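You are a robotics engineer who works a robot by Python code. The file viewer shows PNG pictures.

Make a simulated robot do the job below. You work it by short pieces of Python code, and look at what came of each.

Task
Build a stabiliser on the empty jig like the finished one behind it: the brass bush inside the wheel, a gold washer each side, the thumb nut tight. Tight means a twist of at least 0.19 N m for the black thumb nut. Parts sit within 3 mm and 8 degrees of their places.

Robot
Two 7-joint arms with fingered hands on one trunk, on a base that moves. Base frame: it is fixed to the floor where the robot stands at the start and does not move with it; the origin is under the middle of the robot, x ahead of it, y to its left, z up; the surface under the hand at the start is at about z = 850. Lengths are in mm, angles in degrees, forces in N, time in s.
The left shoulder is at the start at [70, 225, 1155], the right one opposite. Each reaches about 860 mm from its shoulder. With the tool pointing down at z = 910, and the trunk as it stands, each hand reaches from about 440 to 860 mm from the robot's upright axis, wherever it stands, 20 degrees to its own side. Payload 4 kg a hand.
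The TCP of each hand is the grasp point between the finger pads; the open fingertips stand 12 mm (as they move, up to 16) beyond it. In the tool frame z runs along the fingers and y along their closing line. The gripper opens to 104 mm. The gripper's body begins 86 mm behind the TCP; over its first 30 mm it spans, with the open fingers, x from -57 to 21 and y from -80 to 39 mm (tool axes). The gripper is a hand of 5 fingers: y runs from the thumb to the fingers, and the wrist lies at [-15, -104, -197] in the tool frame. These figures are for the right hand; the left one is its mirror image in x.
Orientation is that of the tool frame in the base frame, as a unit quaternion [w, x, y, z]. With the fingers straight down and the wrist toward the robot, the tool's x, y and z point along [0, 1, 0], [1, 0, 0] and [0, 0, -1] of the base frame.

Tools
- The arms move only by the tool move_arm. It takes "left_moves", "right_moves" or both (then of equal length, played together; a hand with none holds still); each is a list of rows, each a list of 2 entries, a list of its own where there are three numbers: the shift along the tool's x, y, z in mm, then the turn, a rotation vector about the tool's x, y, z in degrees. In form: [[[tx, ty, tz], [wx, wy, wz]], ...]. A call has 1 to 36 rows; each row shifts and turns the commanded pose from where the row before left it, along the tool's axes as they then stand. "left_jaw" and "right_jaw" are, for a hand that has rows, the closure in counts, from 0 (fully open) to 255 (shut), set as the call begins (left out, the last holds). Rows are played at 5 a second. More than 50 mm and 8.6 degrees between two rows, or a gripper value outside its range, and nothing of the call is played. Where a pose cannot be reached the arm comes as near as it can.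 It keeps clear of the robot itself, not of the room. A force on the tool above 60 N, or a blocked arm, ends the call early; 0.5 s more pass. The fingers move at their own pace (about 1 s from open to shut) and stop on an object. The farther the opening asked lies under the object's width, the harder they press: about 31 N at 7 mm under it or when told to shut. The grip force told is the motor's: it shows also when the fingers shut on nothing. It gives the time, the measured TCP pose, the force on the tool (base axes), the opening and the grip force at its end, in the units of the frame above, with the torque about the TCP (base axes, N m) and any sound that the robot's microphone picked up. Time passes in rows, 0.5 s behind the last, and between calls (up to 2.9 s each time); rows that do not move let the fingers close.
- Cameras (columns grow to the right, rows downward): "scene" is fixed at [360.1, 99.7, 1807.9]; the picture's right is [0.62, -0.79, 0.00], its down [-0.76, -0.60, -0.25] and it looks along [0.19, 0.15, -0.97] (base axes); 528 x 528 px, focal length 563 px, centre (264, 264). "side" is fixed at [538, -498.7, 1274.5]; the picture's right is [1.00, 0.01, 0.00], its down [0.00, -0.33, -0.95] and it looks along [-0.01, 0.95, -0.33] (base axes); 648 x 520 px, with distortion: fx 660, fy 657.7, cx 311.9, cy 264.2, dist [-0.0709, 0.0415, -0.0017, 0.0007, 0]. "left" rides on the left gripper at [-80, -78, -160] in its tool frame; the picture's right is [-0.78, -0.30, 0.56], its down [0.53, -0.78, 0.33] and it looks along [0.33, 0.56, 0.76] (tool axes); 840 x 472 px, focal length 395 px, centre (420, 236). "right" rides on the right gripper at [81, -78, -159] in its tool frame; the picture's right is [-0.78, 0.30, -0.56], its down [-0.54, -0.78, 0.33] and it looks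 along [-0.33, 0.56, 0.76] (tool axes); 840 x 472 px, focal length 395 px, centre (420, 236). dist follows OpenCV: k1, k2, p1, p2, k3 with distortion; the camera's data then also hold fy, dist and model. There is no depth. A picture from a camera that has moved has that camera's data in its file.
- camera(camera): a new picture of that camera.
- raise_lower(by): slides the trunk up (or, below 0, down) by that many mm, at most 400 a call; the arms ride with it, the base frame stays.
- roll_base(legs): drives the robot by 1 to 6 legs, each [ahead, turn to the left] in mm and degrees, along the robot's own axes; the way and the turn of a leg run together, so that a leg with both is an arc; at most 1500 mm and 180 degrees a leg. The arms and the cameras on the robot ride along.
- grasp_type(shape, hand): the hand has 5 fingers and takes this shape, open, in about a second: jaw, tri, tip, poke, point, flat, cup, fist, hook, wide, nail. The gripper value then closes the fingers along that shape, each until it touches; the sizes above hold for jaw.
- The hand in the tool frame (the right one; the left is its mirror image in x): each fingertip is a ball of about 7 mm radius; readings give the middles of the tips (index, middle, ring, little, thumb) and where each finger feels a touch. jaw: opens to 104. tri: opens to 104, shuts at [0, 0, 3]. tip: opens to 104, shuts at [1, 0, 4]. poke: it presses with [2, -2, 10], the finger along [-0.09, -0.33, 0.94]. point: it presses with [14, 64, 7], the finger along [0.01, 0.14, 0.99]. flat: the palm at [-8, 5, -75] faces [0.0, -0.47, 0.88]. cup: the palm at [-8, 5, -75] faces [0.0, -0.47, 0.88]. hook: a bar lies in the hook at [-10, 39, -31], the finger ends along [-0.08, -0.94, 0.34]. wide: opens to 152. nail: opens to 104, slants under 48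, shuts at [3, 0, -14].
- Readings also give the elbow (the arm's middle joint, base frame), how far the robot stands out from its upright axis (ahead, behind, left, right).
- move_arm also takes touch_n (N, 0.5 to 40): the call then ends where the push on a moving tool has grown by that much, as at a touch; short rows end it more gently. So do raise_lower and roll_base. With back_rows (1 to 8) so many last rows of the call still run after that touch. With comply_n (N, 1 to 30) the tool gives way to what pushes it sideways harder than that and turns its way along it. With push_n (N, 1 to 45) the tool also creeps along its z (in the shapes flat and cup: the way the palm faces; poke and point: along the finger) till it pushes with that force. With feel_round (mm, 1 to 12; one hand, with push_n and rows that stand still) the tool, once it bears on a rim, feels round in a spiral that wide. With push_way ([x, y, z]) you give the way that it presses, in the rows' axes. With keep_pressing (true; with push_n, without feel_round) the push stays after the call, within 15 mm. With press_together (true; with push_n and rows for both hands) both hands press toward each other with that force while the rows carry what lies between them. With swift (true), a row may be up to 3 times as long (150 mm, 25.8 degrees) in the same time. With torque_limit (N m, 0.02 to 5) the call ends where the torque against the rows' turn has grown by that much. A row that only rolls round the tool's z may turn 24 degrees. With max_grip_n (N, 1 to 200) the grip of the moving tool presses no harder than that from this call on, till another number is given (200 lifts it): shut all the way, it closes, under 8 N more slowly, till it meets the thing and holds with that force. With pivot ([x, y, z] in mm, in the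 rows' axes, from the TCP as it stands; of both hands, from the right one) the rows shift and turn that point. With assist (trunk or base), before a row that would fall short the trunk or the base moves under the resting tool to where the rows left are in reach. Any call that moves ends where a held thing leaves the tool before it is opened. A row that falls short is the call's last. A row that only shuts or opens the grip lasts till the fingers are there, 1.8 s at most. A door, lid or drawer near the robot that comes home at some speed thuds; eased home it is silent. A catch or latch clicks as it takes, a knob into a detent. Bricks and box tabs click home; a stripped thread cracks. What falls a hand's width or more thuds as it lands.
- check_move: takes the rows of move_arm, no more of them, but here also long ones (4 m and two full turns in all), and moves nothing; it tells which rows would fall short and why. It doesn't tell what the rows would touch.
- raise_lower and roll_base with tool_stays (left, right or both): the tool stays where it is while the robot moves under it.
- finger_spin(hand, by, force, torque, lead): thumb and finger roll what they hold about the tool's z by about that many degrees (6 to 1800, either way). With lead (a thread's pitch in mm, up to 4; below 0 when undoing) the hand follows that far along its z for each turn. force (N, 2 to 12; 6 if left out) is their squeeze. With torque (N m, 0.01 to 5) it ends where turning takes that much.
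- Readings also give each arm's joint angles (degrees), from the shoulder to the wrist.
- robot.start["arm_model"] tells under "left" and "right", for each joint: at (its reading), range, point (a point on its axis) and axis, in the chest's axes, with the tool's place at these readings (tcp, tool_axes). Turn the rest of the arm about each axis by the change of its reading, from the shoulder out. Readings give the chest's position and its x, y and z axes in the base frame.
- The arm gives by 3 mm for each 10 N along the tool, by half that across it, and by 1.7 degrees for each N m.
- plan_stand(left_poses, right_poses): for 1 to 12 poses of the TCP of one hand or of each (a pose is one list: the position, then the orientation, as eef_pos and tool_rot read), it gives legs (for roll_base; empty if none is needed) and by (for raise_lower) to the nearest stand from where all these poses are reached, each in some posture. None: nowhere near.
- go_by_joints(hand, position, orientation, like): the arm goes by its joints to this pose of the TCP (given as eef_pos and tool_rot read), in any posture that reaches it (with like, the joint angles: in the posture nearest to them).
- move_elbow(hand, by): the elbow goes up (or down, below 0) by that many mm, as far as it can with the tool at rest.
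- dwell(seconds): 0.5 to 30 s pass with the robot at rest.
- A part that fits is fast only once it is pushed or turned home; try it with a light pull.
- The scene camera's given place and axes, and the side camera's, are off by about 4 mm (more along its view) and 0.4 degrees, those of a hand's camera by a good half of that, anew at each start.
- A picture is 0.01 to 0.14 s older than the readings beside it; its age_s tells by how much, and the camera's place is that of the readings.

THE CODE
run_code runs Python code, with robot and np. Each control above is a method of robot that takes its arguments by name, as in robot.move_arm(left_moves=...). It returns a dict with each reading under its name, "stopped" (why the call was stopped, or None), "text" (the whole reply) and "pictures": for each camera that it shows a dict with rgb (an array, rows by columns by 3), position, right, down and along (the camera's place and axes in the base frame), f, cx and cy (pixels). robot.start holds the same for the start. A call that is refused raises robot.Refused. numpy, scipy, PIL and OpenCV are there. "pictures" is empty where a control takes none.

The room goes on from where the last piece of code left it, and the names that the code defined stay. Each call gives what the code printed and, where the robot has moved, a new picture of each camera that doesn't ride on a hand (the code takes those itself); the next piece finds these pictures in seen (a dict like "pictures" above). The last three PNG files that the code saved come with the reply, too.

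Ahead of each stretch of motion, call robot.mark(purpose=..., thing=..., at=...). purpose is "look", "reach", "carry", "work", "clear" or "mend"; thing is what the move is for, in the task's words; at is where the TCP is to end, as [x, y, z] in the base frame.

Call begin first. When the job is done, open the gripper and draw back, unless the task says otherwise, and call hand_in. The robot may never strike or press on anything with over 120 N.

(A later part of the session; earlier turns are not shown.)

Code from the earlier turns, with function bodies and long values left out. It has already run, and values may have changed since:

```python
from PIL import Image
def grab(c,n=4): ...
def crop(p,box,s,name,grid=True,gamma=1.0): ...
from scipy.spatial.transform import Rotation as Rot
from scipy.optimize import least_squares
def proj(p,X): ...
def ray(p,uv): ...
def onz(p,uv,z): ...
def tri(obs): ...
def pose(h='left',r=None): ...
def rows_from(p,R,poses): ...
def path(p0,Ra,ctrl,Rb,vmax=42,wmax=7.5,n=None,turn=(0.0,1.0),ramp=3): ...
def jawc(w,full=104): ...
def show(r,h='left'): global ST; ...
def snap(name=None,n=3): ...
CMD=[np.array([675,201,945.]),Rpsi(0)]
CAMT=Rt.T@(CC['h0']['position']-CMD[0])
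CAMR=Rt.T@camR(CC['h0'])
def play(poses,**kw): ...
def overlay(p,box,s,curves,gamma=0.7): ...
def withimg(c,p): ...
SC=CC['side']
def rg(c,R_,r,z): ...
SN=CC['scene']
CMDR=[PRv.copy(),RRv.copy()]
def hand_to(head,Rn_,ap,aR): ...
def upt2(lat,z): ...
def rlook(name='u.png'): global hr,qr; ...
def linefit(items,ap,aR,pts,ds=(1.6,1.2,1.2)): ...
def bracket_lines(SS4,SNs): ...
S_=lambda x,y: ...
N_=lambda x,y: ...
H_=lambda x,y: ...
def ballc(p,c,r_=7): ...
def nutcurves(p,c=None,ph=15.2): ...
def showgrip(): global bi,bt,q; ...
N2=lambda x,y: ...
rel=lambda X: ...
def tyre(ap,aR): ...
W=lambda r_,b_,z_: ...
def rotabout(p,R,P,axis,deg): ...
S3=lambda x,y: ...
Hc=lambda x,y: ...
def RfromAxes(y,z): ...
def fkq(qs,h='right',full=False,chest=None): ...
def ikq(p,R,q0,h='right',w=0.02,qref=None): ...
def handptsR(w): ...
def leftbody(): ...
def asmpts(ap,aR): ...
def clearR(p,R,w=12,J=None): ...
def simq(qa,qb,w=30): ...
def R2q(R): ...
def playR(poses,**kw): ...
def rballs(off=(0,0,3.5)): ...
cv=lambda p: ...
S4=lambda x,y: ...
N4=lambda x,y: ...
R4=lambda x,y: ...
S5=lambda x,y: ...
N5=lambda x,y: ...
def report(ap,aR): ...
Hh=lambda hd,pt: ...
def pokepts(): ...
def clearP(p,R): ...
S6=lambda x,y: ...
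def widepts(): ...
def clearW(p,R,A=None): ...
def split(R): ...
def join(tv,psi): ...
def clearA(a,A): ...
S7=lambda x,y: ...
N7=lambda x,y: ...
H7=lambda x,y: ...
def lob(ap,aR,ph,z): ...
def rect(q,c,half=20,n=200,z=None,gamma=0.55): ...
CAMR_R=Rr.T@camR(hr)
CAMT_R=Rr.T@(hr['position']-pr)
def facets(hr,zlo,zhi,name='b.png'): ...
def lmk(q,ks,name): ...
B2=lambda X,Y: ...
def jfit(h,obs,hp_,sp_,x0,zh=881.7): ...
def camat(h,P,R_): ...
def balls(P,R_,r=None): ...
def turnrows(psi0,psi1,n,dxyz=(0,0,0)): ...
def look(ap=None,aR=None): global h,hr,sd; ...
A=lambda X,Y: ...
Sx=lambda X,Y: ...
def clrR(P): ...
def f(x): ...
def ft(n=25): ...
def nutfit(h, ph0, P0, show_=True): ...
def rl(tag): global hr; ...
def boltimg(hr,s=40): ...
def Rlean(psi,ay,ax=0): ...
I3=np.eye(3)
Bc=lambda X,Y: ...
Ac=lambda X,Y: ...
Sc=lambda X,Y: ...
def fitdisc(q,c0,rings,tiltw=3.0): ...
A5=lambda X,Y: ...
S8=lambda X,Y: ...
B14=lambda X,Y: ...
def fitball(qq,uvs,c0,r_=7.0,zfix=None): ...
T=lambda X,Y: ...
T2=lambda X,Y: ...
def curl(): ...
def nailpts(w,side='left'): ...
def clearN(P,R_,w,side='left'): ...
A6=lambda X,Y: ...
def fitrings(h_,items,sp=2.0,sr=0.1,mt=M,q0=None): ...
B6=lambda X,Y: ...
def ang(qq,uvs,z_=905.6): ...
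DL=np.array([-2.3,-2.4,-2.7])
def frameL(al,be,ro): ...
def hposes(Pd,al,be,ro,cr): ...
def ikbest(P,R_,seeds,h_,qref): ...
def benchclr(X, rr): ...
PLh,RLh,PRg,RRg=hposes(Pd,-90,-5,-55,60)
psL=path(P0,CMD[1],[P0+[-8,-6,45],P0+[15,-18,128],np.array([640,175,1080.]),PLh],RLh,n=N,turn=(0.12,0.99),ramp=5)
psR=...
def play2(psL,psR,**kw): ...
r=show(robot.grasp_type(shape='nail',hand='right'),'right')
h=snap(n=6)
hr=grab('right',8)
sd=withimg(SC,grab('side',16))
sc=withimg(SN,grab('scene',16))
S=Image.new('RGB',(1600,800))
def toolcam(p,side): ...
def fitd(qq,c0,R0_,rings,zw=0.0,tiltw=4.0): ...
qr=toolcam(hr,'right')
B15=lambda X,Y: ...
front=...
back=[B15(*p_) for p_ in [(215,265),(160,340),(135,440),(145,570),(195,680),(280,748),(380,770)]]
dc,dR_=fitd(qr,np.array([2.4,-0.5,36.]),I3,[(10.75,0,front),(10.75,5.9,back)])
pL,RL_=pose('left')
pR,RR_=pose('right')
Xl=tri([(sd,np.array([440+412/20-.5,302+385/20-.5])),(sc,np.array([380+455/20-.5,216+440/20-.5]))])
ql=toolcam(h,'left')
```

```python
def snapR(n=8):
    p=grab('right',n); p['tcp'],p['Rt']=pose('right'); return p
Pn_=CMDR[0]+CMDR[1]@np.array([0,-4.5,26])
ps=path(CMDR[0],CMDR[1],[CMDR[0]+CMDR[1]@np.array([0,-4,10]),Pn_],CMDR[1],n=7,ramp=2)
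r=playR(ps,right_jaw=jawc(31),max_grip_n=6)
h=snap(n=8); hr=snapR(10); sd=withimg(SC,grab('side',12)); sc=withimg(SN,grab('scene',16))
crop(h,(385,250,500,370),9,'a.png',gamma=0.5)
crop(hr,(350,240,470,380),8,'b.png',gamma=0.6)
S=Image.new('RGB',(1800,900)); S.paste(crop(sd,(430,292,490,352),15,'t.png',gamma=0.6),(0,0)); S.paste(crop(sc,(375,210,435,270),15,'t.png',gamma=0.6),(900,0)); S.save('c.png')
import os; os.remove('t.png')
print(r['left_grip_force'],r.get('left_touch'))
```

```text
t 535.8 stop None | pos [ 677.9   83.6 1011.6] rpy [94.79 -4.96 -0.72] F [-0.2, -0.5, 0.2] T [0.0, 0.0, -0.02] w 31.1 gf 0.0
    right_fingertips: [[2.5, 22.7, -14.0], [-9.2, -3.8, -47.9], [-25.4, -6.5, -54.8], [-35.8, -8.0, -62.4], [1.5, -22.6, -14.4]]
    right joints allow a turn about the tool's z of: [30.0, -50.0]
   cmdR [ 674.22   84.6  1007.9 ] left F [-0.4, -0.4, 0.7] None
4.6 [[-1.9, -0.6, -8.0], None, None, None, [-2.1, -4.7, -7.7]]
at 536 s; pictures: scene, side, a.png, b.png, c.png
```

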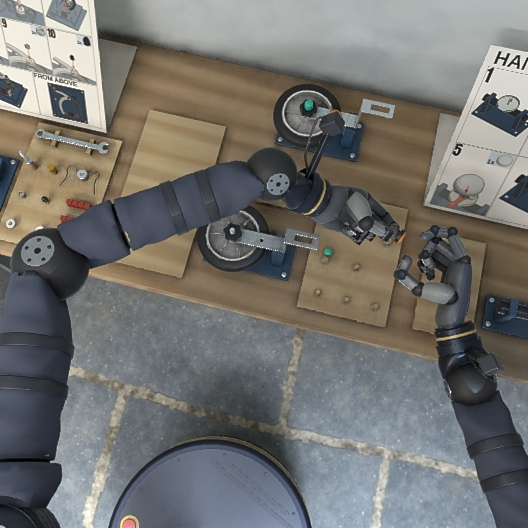

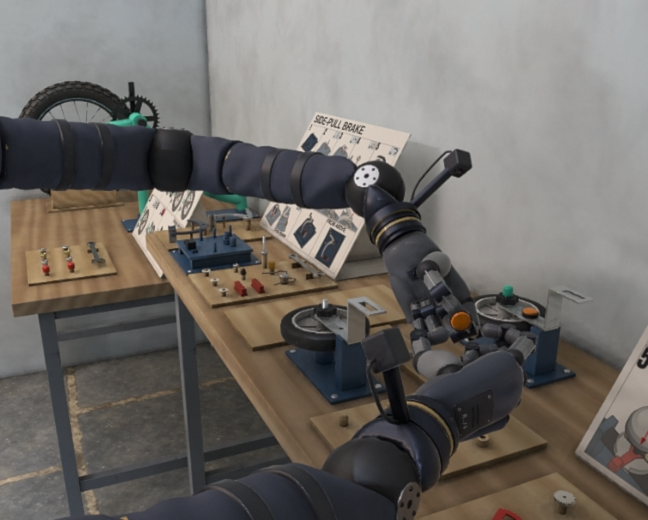

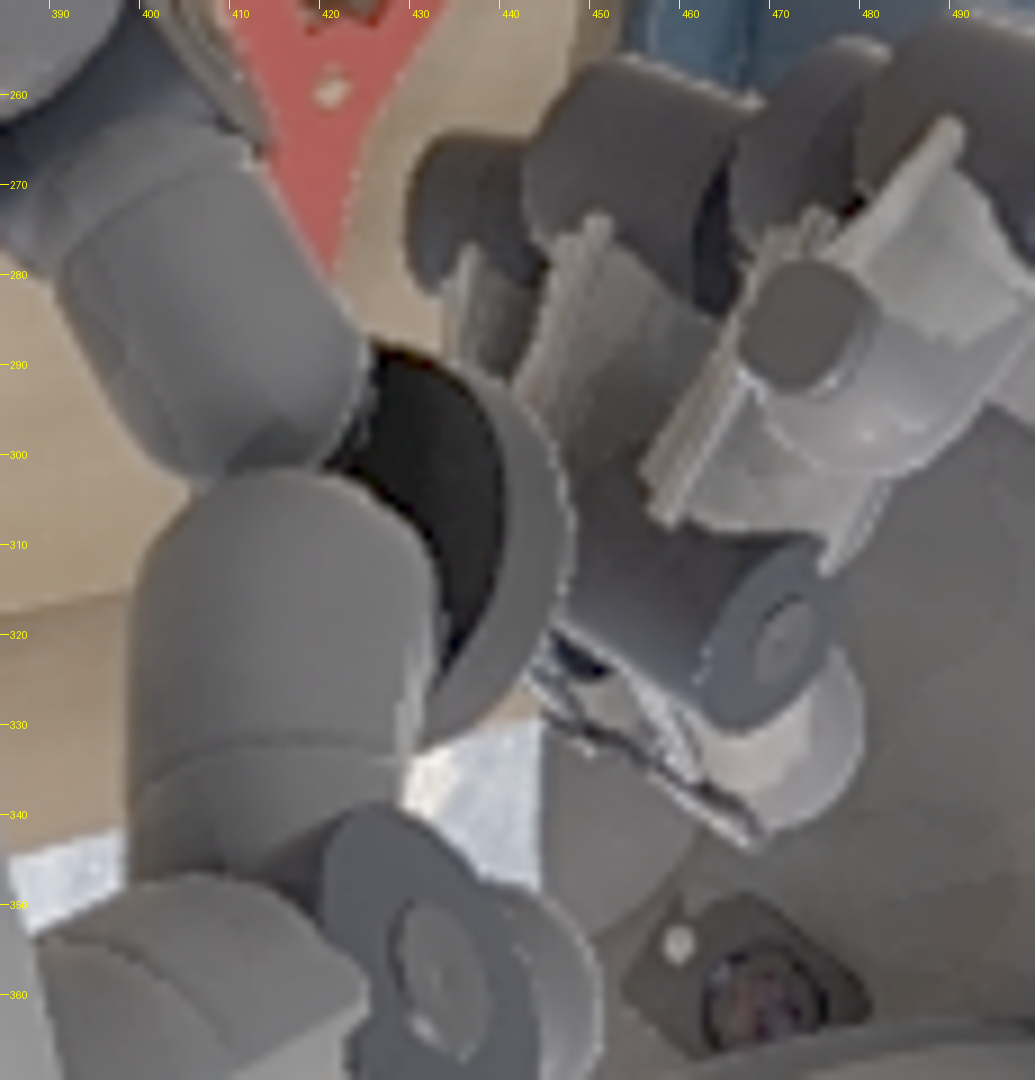

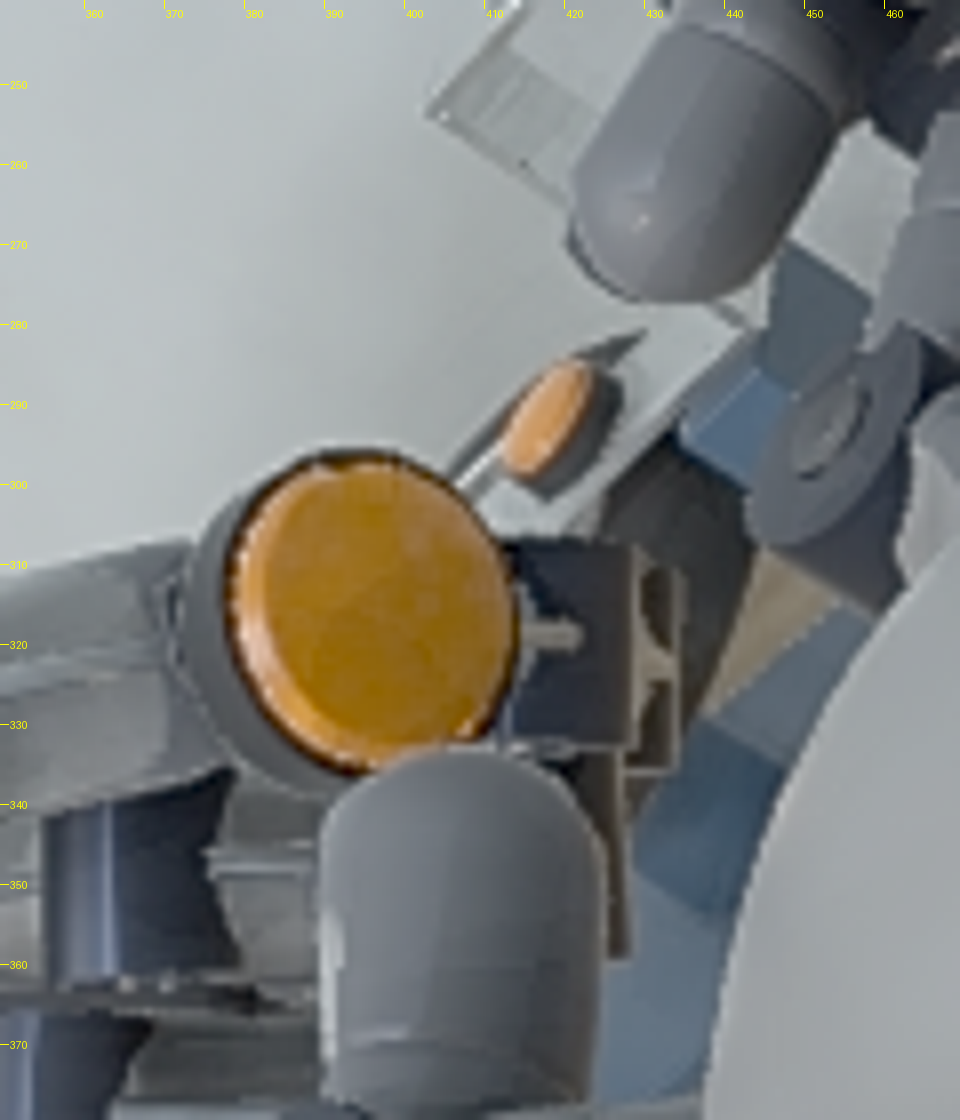

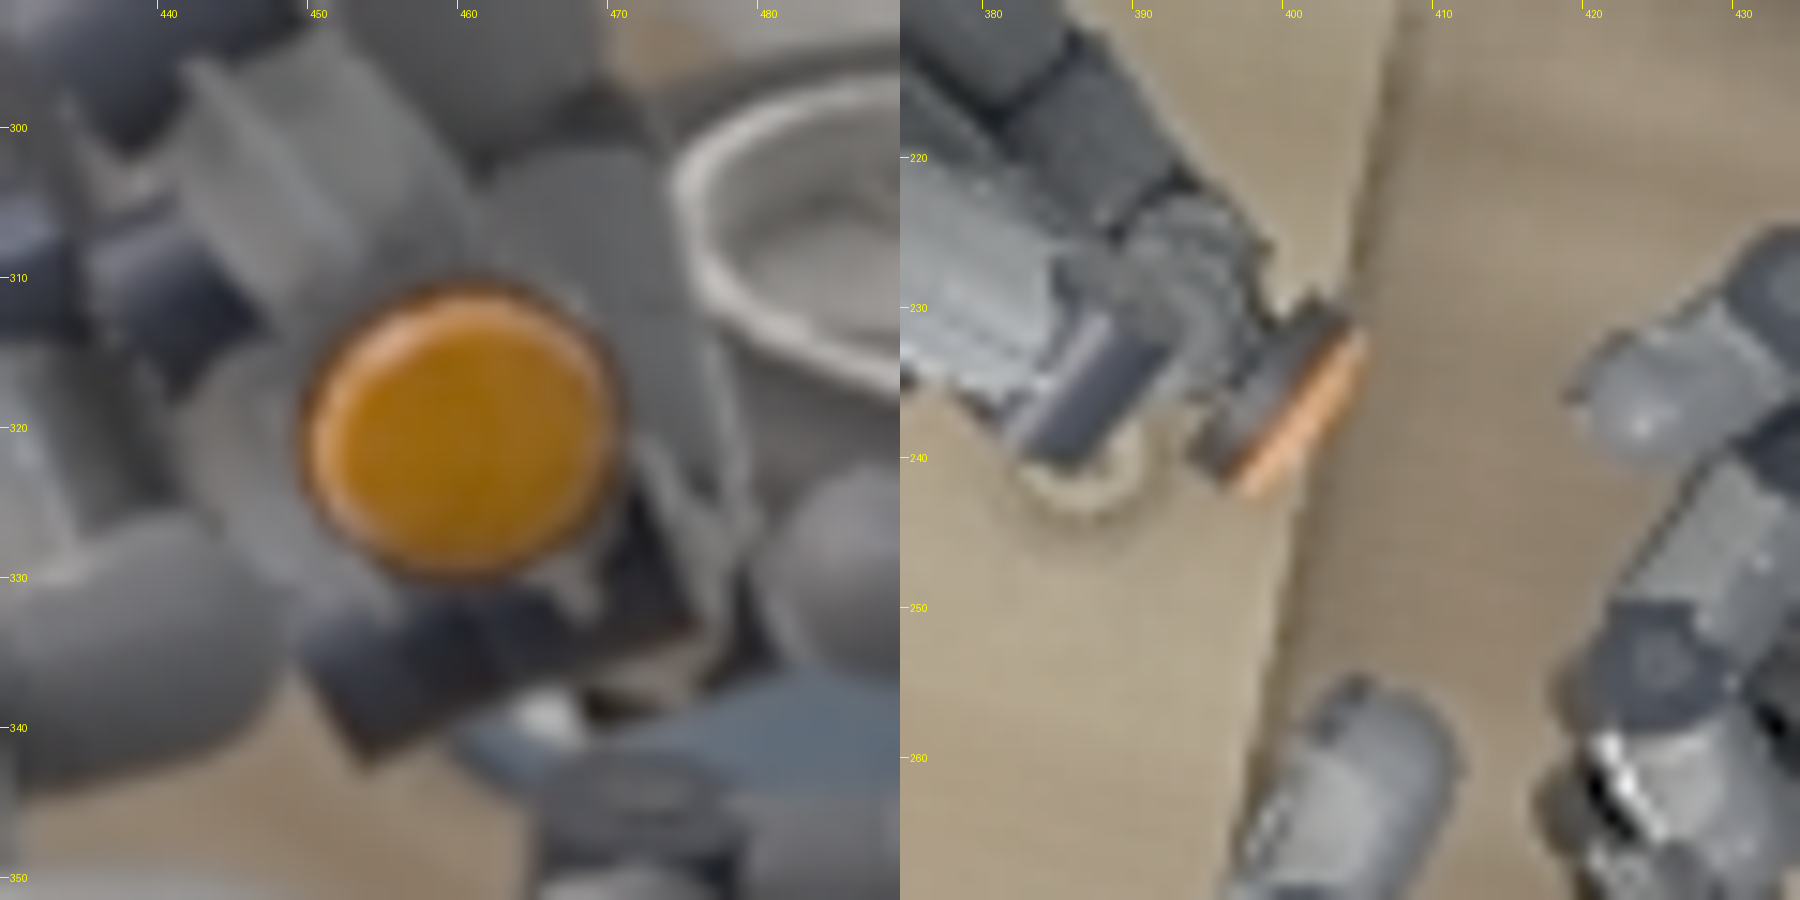

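```python
B8=lambda X,Y: np.array([350+X/8-.5,240+Y/8-.5]); A9=lambda X,Y: np.array([385+X/9-.5,250+Y/9-.5])
Sd=lambda X,Y: np.array([430+X/15-.5,292+Y/15-.5]); Sn=lambda X,Y: np.array([375+(X-900)/15-.5,210+Y/15-.5])
qr=toolcam(hr,'right'); ql=toolcam(h,'left'); pL,RL_=pose('left'); pR,RR_=pose('right')
xi,e=fitball(qr,[B8(*p_) for p_ in [(575,180),(578,230),(610,280),(670,303),(735,288),(780,235)]],np.array([2.5,22.7,-10.3])); print('index',xi,e)
xt,e=fitball(qr,[B8(*p_) for p_ in [(320,860),(340,800),(395,762),(460,748),(530,762),(582,805),(603,865)]],np.array([1.5,-22.6,-10.7]),8); print('thumb',xt,e)
front=[B8(*p_) for p_ in [(350,447),(285,462),(240,515),(222,590),(235,675),(280,740),(345,777),(490,725),(520,640),(510,555),(465,485),(410,455)]]
back=[B8(*p_) for p_ in [(215,505),(186,580),(190,670),(235,750),(300,793)]]
dc,dR_=fitd(qr,np.array([2.4,-0.5,14.]),I3,[(10.75,0,front),(10.75,5.9,back)])
mid=(xi[:3]+xt[:3])/2
lensR=dc-2.3*dR_[:,2]; dR0=lensR-qr['position']; dR0/=np.linalg.norm(dR0)
print('right cam: lens top - ball mid',lensR-mid)
# left camera: index ball, in the right tool frame
RLR=RR_.T@RL_; 
xl_,e=fitball(ql,[A9(*p_) for p_ in [(765,425),(800,463),(870,479),(940,455),(985,410)]],RL_.T@(pR+RR_@xi[:3]-pL)); print('index in left frame',xl_,e)
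lensL=DL+[0,-0.5,8.2]; vL=RLR@(lensL-xl_[:3])+xi[:3]; dL0=RLR@(xl_[:3]-ql['position']); dL0/=np.linalg.norm(dL0)
# scene camera
bw=[pR+RR_@xi[:3],pR+RR_@xt[:3]]
def atdepth(c_,uv,X): d=ray(c_,uv); return c_['position']+d*((X-c_['position'])@d),d
lw=pR+RR_@lensR
def relv(c_,ui,ut,ul):
    a_,d=atdepth(c_,ul,lw); m_=(atdepth(c_,ui,bw[0])[0]+atdepth(c_,ut,bw[1])[0])/2; return RR_.T@(a_-m_)+mid,RR_.T@d
vS,dS=relv(sc,Sn(1642,400),Sn(1386,762),Sn(1312,418)); vD,dD=relv(sd,Sd(855,565),Sd(180,605),Sd(467,447))
A_=np.zeros((3,3)); b_=np.zeros(3)
for v_,d_,w_ in ((lensR,dR0,4),(vL,dL0,1.5),(vS,dS,1),(vD,dD,0.5)):
    Mx=w_*(I3-np.outer(d_,d_)); A_+=Mx; b_+=Mx@v_
Xs=np.linalg.solve(A_,b_); print('lens top in right tool',Xs,'rel mid',Xs-mid)
for v_,d_ in ((lensR,dR0),(vL,dL0),(vS,dS),(vD,dD)): print(v_,(I3-np.outer(d_,d_))@(v_-Xs))
```

```text
index [  3.65  19.85 -10.3    6.63] 0.11077393166968115
thumb [  2.95 -26.16 -10.7    7.98] 0.3009252871318955
[ 3.15 -4.15 12.14 -1.39 -2.55] [-0.  -0.3 -0.6  2.4 -1.3 -0.4  0.7 -0.4 -0.2  0.2  0.6  0.4 -0.9 -1.2  1.4 -2.4  0.9  1.   0.  -1.6]
right cam: lens top - ball mid [-0.04 -1.05 20.34]
index in left frame [-25.     3.23  23.89   7.33] 0.17512600152902635
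lens top in right tool [ 1.11 -2.3  14.2 ] rel mid [-2.19  0.85 24.7 ]
[ 3.26 -4.2   9.84] [0.12 0.07 0.02]
[-2.38 -2.99  7.95] [ 0.04 -0.45 -0.01]
[ 3.25 -2.78 14.66] [0.03 0.16 0.28]
[ 2.49 -2.7   9.1 ] [-1.11  0.43 -0.71]
at 536 s; pictures: none, as the robot has not moved
```

```python
dv=np.array([-2.3,0.85,20.5]); Pn_=CMDR[0]+CMDR[1]@dv
ps=path(CMDR[0],CMDR[1],[CMDR[0]+CMDR[1]@np.array([-2.3,0.85,7]),Pn_],CMDR[1],n=7,ramp=2)
r=playR(ps,right_jaw=jawc(28),touch_n=2.0)
h=snap(n=8); hr=snapR(10); sd=withimg(SC,grab('side',12)); sc=withimg(SN,grab('scene',16))
crop(h,(385,250,500,370),9,'a.png',gamma=0.5)
crop(hr,(370,240,470,380),8,'b.png',gamma=0.6)
S=Image.new('RGB',(1800,900)); S.paste(crop(sd,(430,292,490,352),15,'c.png',gamma=0.6),(0,0)); S.paste(crop(sc,(377,212,422,257),20,'c.png',gamma=0.6),(900,0)); S.save('c.png')
print(r['left_grip_force'],r.get('left_touch'),r.get('right_touch'))
```

```text
t 537.6 stop None | pos [ 677.   103.9 1011.5] rpy [94.79 -4.96 -0.72] F [-0.5, -0.4, 0.5] T [0.01, 0.0, 0.0] w 26.8 gf 0.1
    right_fingertips: [[2.1, 21.1, -13.1], [-9.2, -3.8, -47.9], [-25.4, -6.5, -54.8], [-36.2, -8.0, -60.7], [2.1, -22.2, -14.1]]
    right joints allow a turn about the tool's z of: [30.0, -50.0]
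   cmdR [ 675.27  105.21 1007.48] left F [0.7, 0.6, -0.9] None
4.3 [[-2.2, 0.6, -8.0], None, None, None, [-1.0, -5.1, -7.8]] None
at 538 s; pictures: scene, side, a.png, b.png, c.png
```

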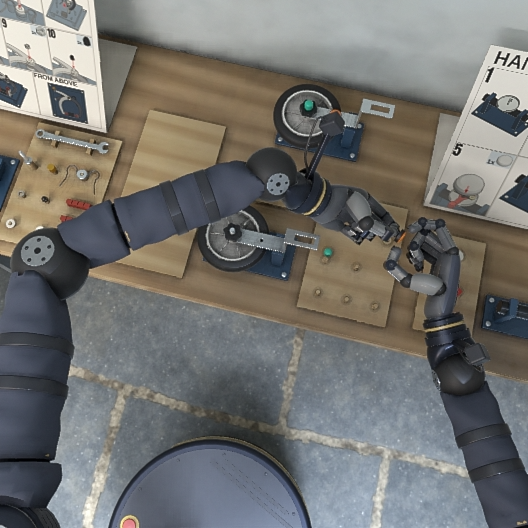

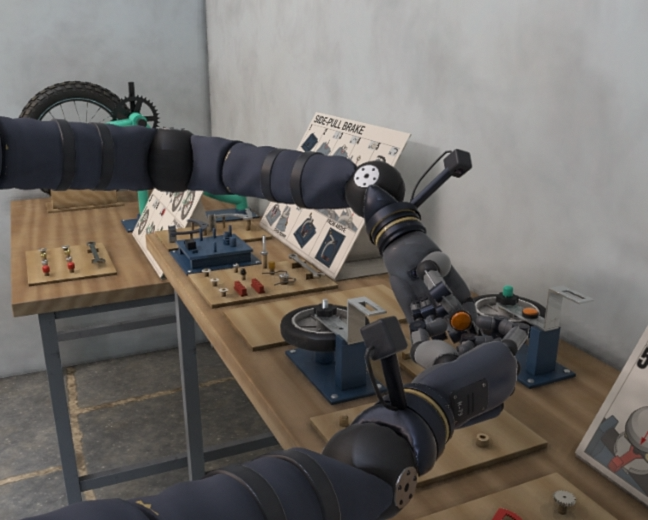

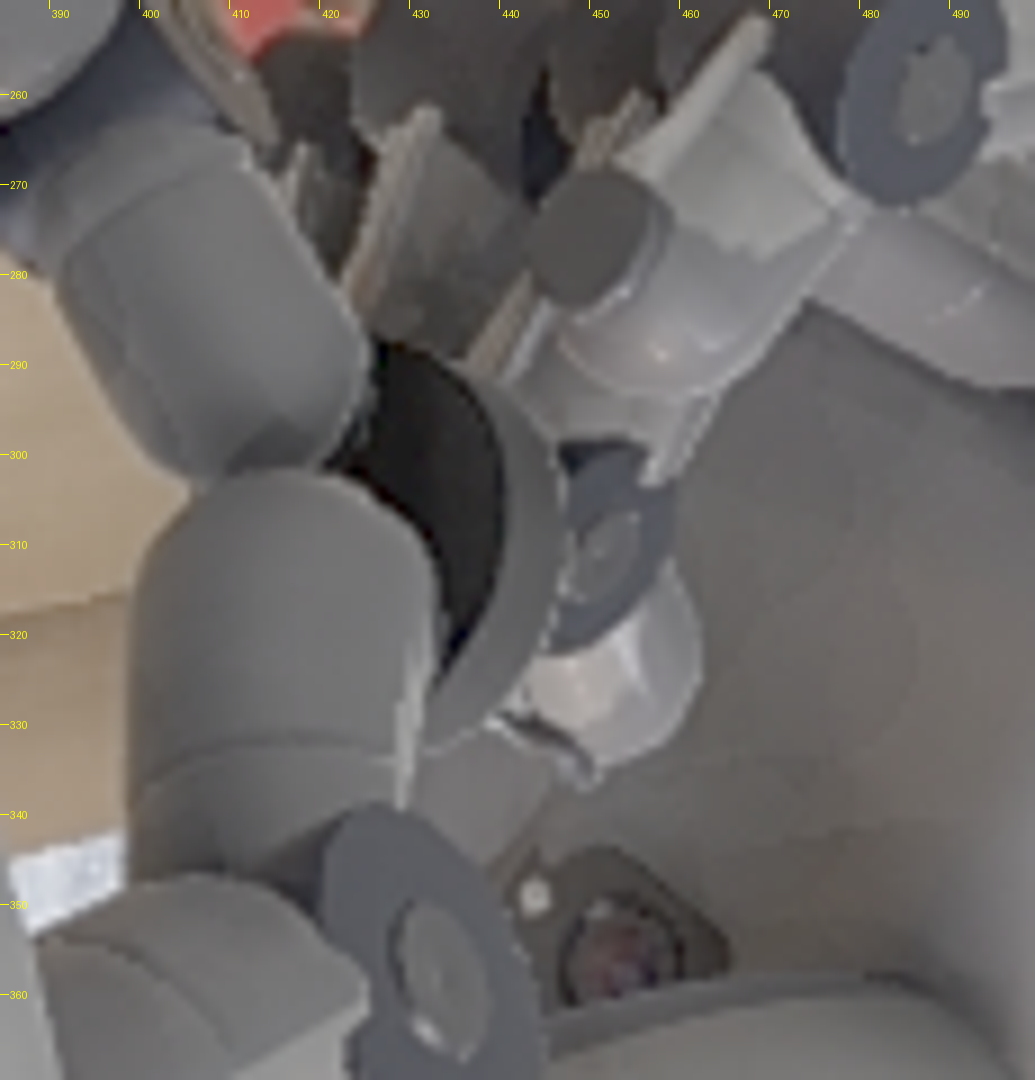

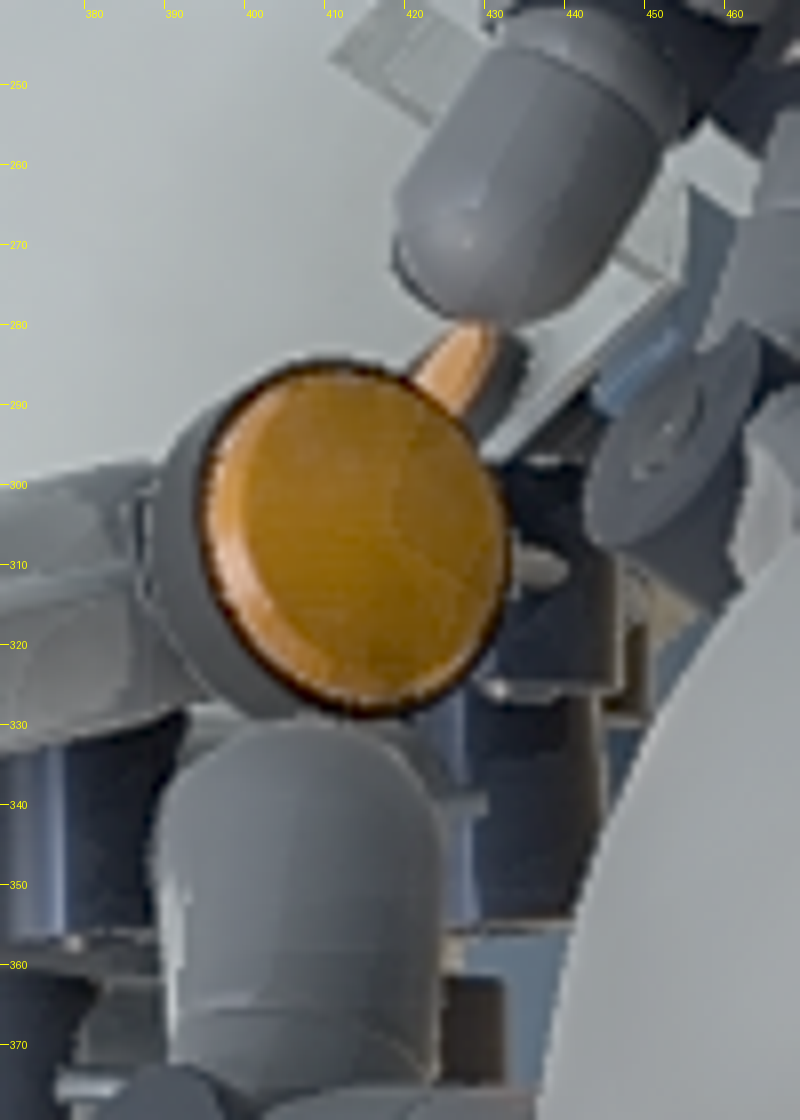

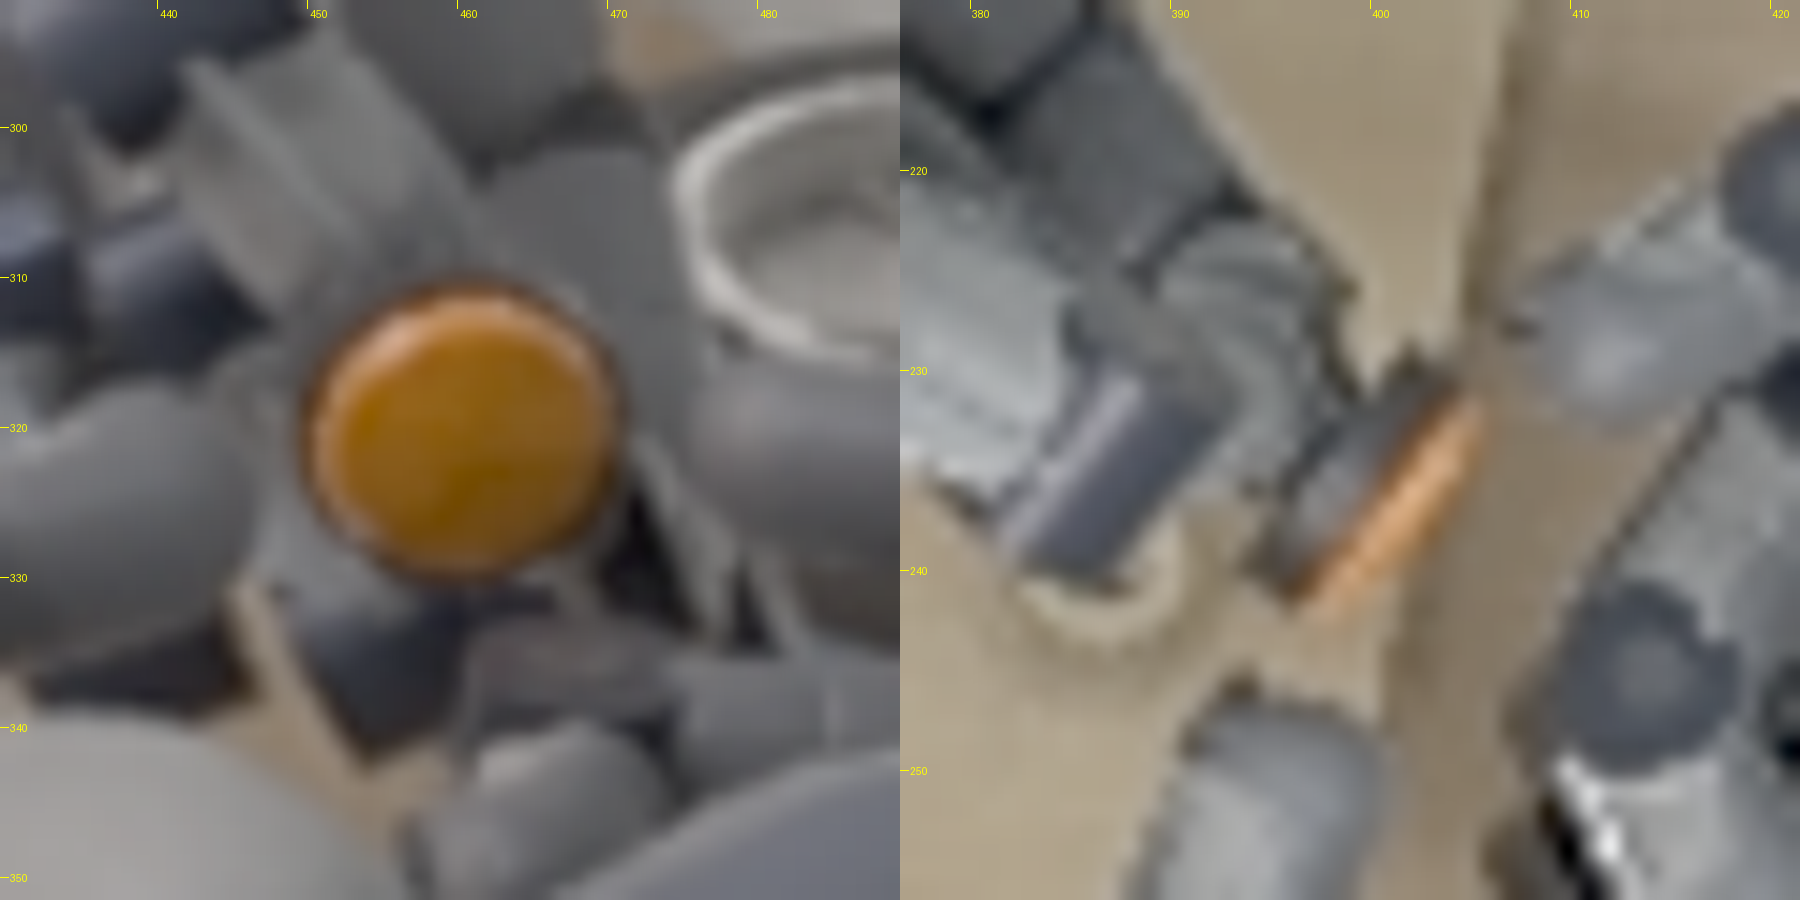

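```python
B8=lambda X,Y: np.array([370+X/8-.5,240+Y/8-.5]); Sn=lambda X,Y: np.array([377+(X-900)/20-.5,212+Y/20-.5])
qr=toolcam(hr,'right'); ql=toolcam(h,'left'); pL,RL_=pose('left'); pR,RR_=pose('right')
xi,e=fitball(qr,[B8(*p_) for p_ in [(395,205),(400,255),(432,300),(495,323),(560,308),(605,255)]],np.array([2.5,22.7,-9.9])); print('index',xi,e)
xt,e=fitball(qr,[B8(*p_) for p_ in [(158,840),(178,778),(232,738),(300,722),(370,737),(422,782),(443,845)]],np.array([1.5,-22.6,-10.4]),8); print('thumb',xt,e)
front=[B8(*p_) for p_ in [(335,355),(262,372),(212,432),(192,515),(205,600),(255,675),(320,715),(385,720),(455,685),(505,610),(515,535),(495,455),(440,390),(385,362)]]
back=[B8(*p_) for p_ in [(185,425),(152,505),(155,595),(200,675),(265,720)]]
dc,dR_=fitd(qr,np.array([2.4,-0.5,-4.]),I3,[(10.75,0,front),(10.75,5.9,back)])
mid=(xi[:3]+xt[:3])/2; midf=mid+[0,0.5,0]
lensR=dc-2.3*dR_[:,2]; dR0=lensR-qr['position']; dR0/=np.linalg.norm(dR0)
RLR=RR_.T@RL_
xl_,e=fitball(ql,[A9(*p_) for p_ in [(552,340),(590,378),(655,395),(725,375),(775,325)]],RL_.T@(pR+RR_@xi[:3]-pL)); print('index in left frame',xl_,e)
vL=RLR@(lensL-xl_[:3])+xi[:3]; dL0=RLR@(xl_[:3]-ql['position']); dL0/=np.linalg.norm(dL0)
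bw=[pR+RR_@xi[:3],pR+RR_@xt[:3]]; lw=pR+RR_@lensR
vS,dS=relv(sc,Sn(1615,340),Sn(1287,795),Sn(1403,517))
A_=np.zeros((3,3)); b_=np.zeros(3)
for v_,d_,w_ in ((lensR,dR0,4),(vL,dL0,1.5),(vS,dS,1)):
    Mx=w_*(I3-np.outer(d_,d_)); A_+=Mx; b_+=Mx@v_
Xs=np.linalg.solve(A_,b_); print('lens top in right tool',Xs,'rel mid',Xs-mid)
for v_,d_ in ((lensR,dR0),(vL,dL0),(vS,dS)): print(v_,(I3-np.outer(d_,d_))@(v_-Xs))
```

```text
index [ 4.17 18.32 -9.9   6.77] 0.07979524619994205
thumb [  3.34 -24.78 -10.4    7.98] 0.26004048297038107
[ 4.83 -3.83 -6.58 -5.3  -3.51] [-0.  -1.3 -0.9  1.1 -2.1 -0.4  0.7  0.1  0.1 -0.6 -0.4  0.9  0.2 -0.5 -1.3  0.2  1.1 -0.6  0.5 -0.4  0.2  0.2]
index in left frame [-22.84   4.36   3.36   7.03] 0.09097221505839137
lens top in right tool [ 3.63 -2.59 -5.87] rel mid [-0.12  0.63  4.28]
[ 4.97 -4.04 -8.87] [-0.15  0.03 -0.09]
[  0.12  -3.07 -12.18] [ 0.41 -0.16 -0.26]
[ 5.   -2.88 -5.02] [-0.02  0.13  0.74]
at 538 s; pictures: none, as the robot has not moved
```

```python
Pn_=CMDR[0]+CMDR[1]@np.array([0,0.2,0.8])
r=playR([(Pn_,CMDR[1])]*6,right_jaw=255,max_grip_n=6)
print(r['left_grip_force'],r.get('left_touch'),r.get('right_touch'))
h=snap(n=8); hr=snapR(10); sc=withimg(SN,grab('scene',16))
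crop(h,(385,250,500,370),9,'a.png',gamma=0.5)
crop(hr,(370,240,470,380),8,'b.png',gamma=0.6)
crop(sc,(377,212,422,257),20,'c.png',gamma=0.6)
```

```text
t 539.7 stop None | pos [ 679.2  104.9 1012.6] rpy [94.79 -4.96 -0.72] F [0.9, -0.6, -0.7] T [-0.01, 0.03, -0.01] w 16.1 gf 5.8
    right_mean force: [0.69, -0.91, 0.36]
    right_fingertips: [[3.6, 14.7, -13.2], [-8.6, -3.7, -57.9], [-25.5, -6.0, -64.3], [-36.6, -5.6, -70.1], [2.6, -17.0, -15.1]]
    right_touch: [[-0.1, 9.8, -6.8], -, -, -, [0.7, -12.7, -6.6]]
    right joints allow a turn about the tool's z of: [30.0, -50.0]
   cmdR [ 675.47  106.01 1007.57] left F [0.4, 0.6, 0.8] [-0.42, 0.57, 0.42]
4.4 [[-2.7, -0.1, -8.0], None, None, None, [-1.9, -5.5, -8.4]] [[-0.1, 9.8, -6.8], None, None, None, [0.7, -12.7, -6.6]]
at 540 s; pictures: scene, side, a.png, b.png, c.png
```

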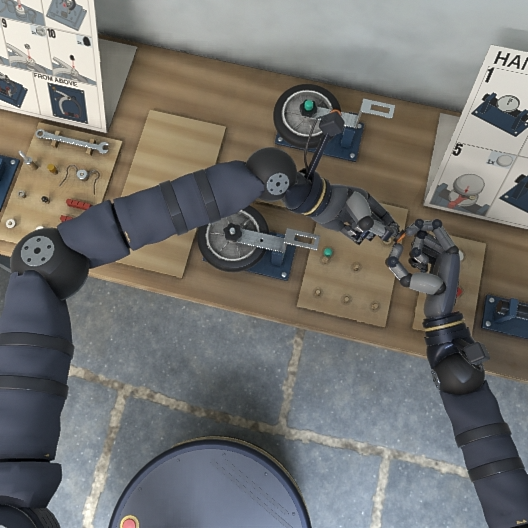

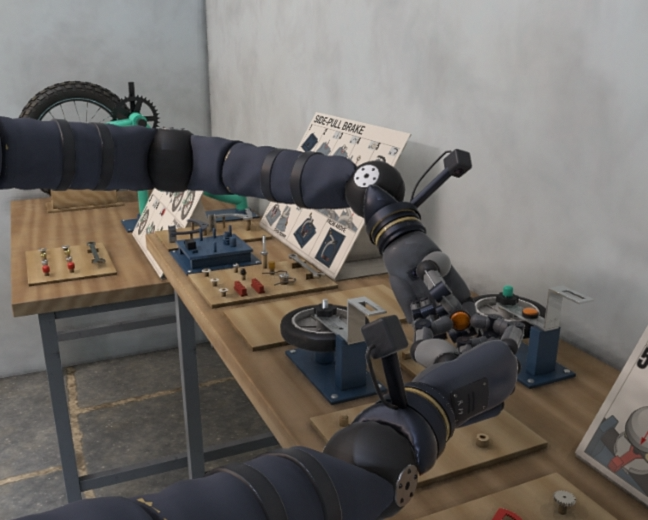

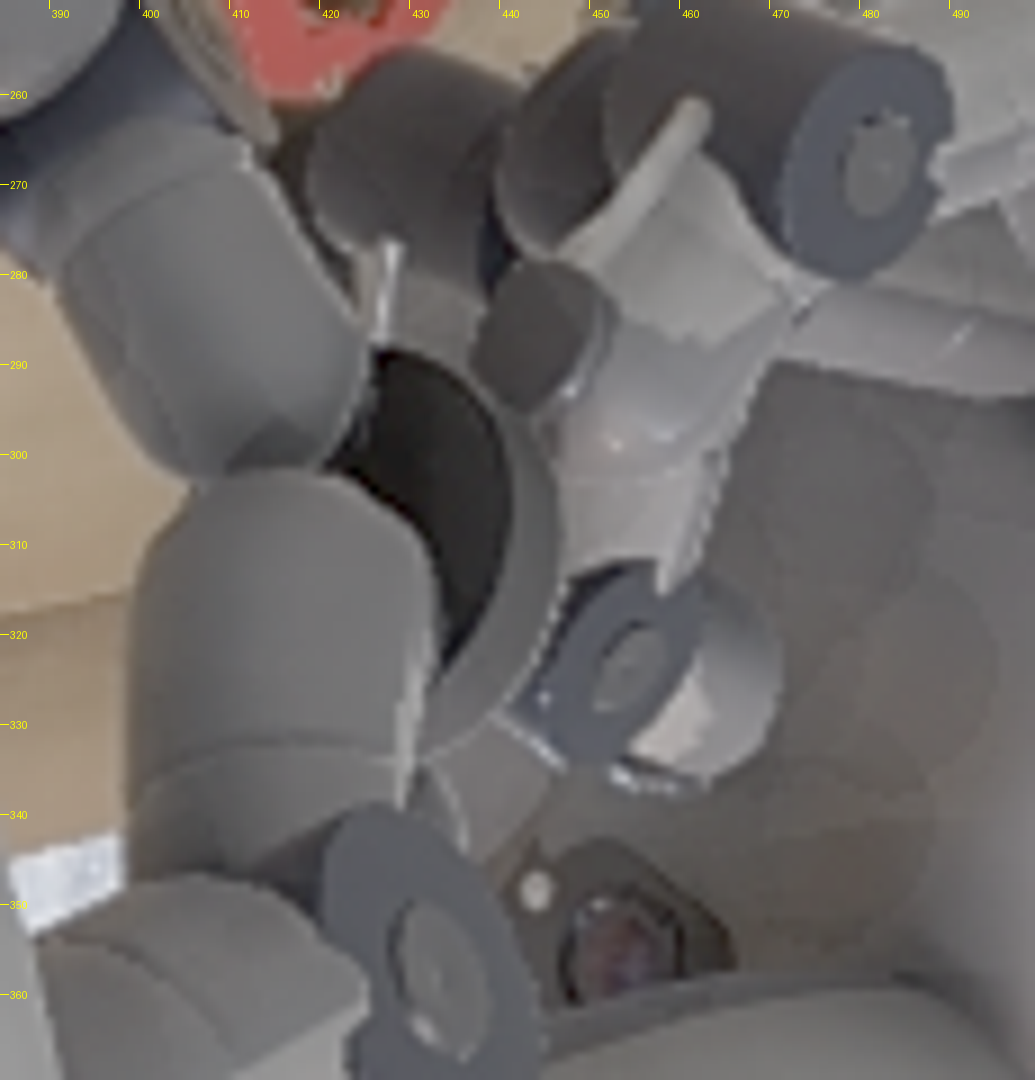

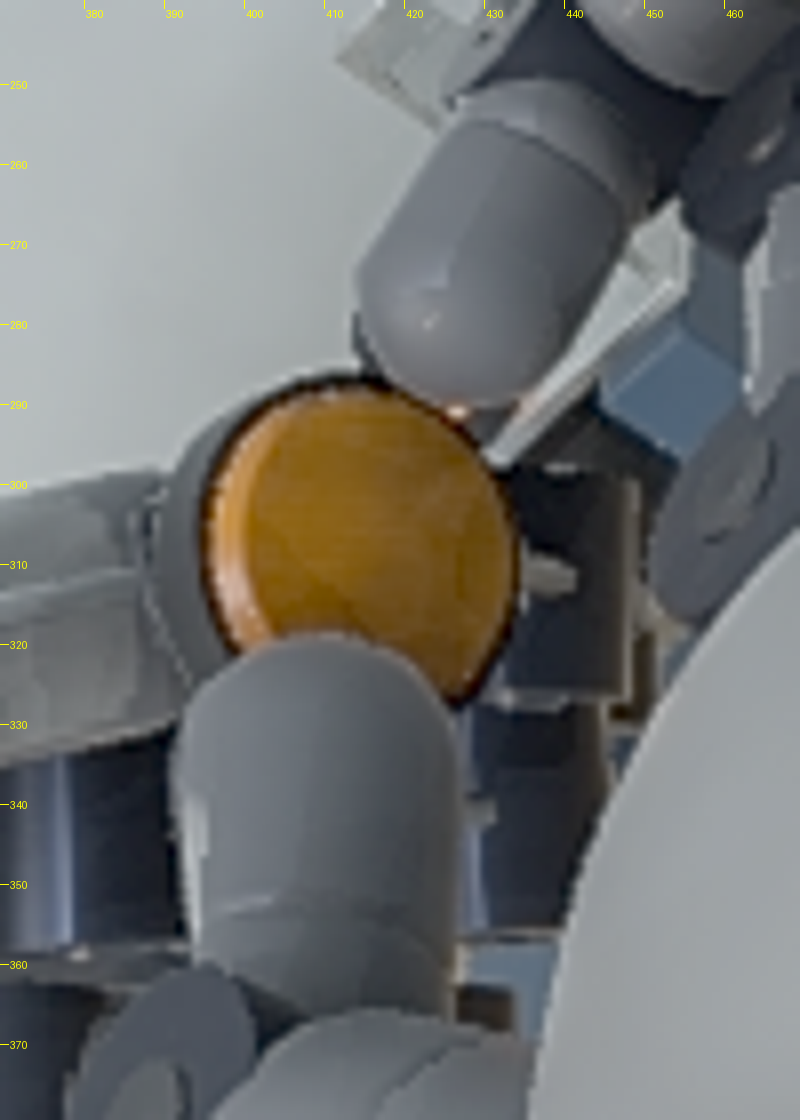

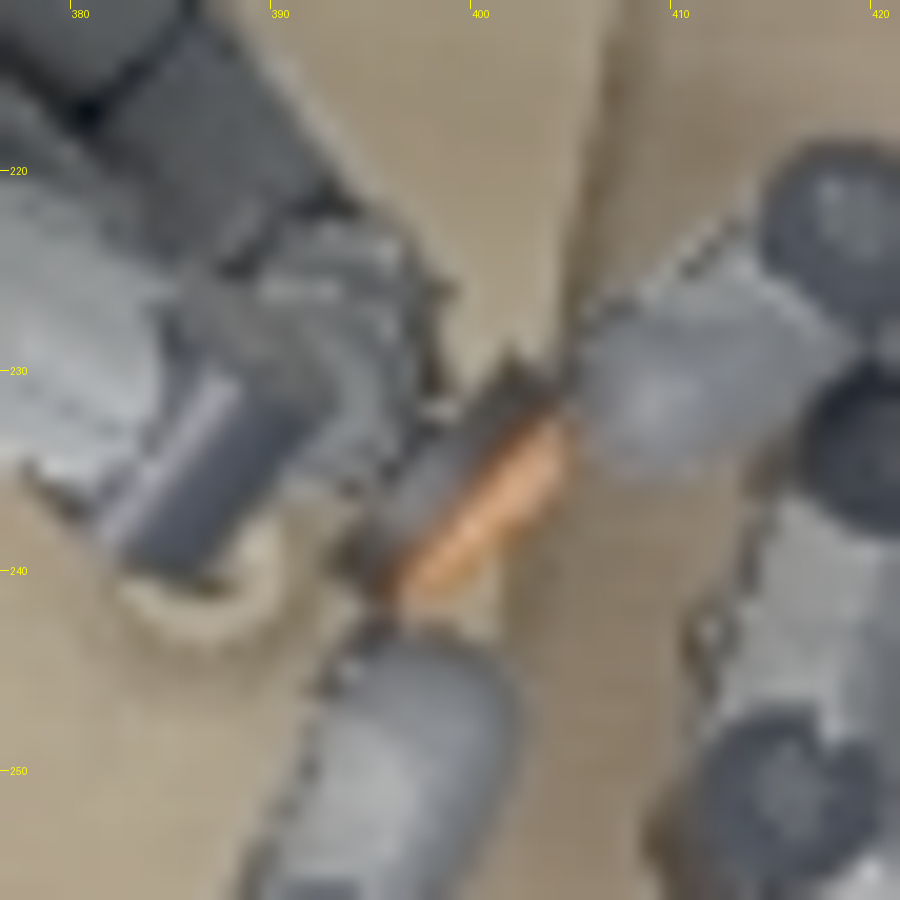

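```python
r=play([(CMD[0],CMD[1])]*2,left_jaw=jawc(9))
print(r['right_grip_width'],r['right_grip_force'],r.get('right_touch'),r['right_fingertips'])
h=snap(n=8); hr=snapR(10); sc=withimg(SN,grab('scene',16))
crop(h,(385,250,500,370),9,'a.png',gamma=0.5)
crop(hr,(370,240,470,380),8,'b.png',gamma=0.6)
crop(sc,(377,212,422,257),20,'c.png',gamma=0.6)
```

```text
t 541.2 stop None | pos [ 679.    97.4 1008.3] rpy [-81.41  54.51   7.14] F [0.5, 0.0, 0.0] T [-0.01, 0.02, 0.01] w 10.4 gf 0.0
    left_mean force: [-0.15, 0.22, 0.21]
    left_fingertips: [[-2.8, 13.9, -13.4], [7.4, -3.9, -47.8], [25.2, -7.4, -56.8], [36.0, -7.4, -63.8], [-2.0, -12.1, -14.9]]
    left joints allow a turn about the tool's z of: [120.0, -50.0]
   cmd [ 677.49   97.6  1008.49] fk [ 677.82   98.02 1007.85]
16.0 5.4 [[-0.1, 10.3, -6.4], None, None, None, [0.9, -12.3, -6.9]] [[3.6, 14.7, -13.2], [-9.4, -2.6, -59.3], [-26.7, -4.6, -64.7], [-37.5, -4.6, -70.0], [2.6, -17.0, -15.1]]
at 541 s; pictures: scene, side, a.png, b.png, c.png
```

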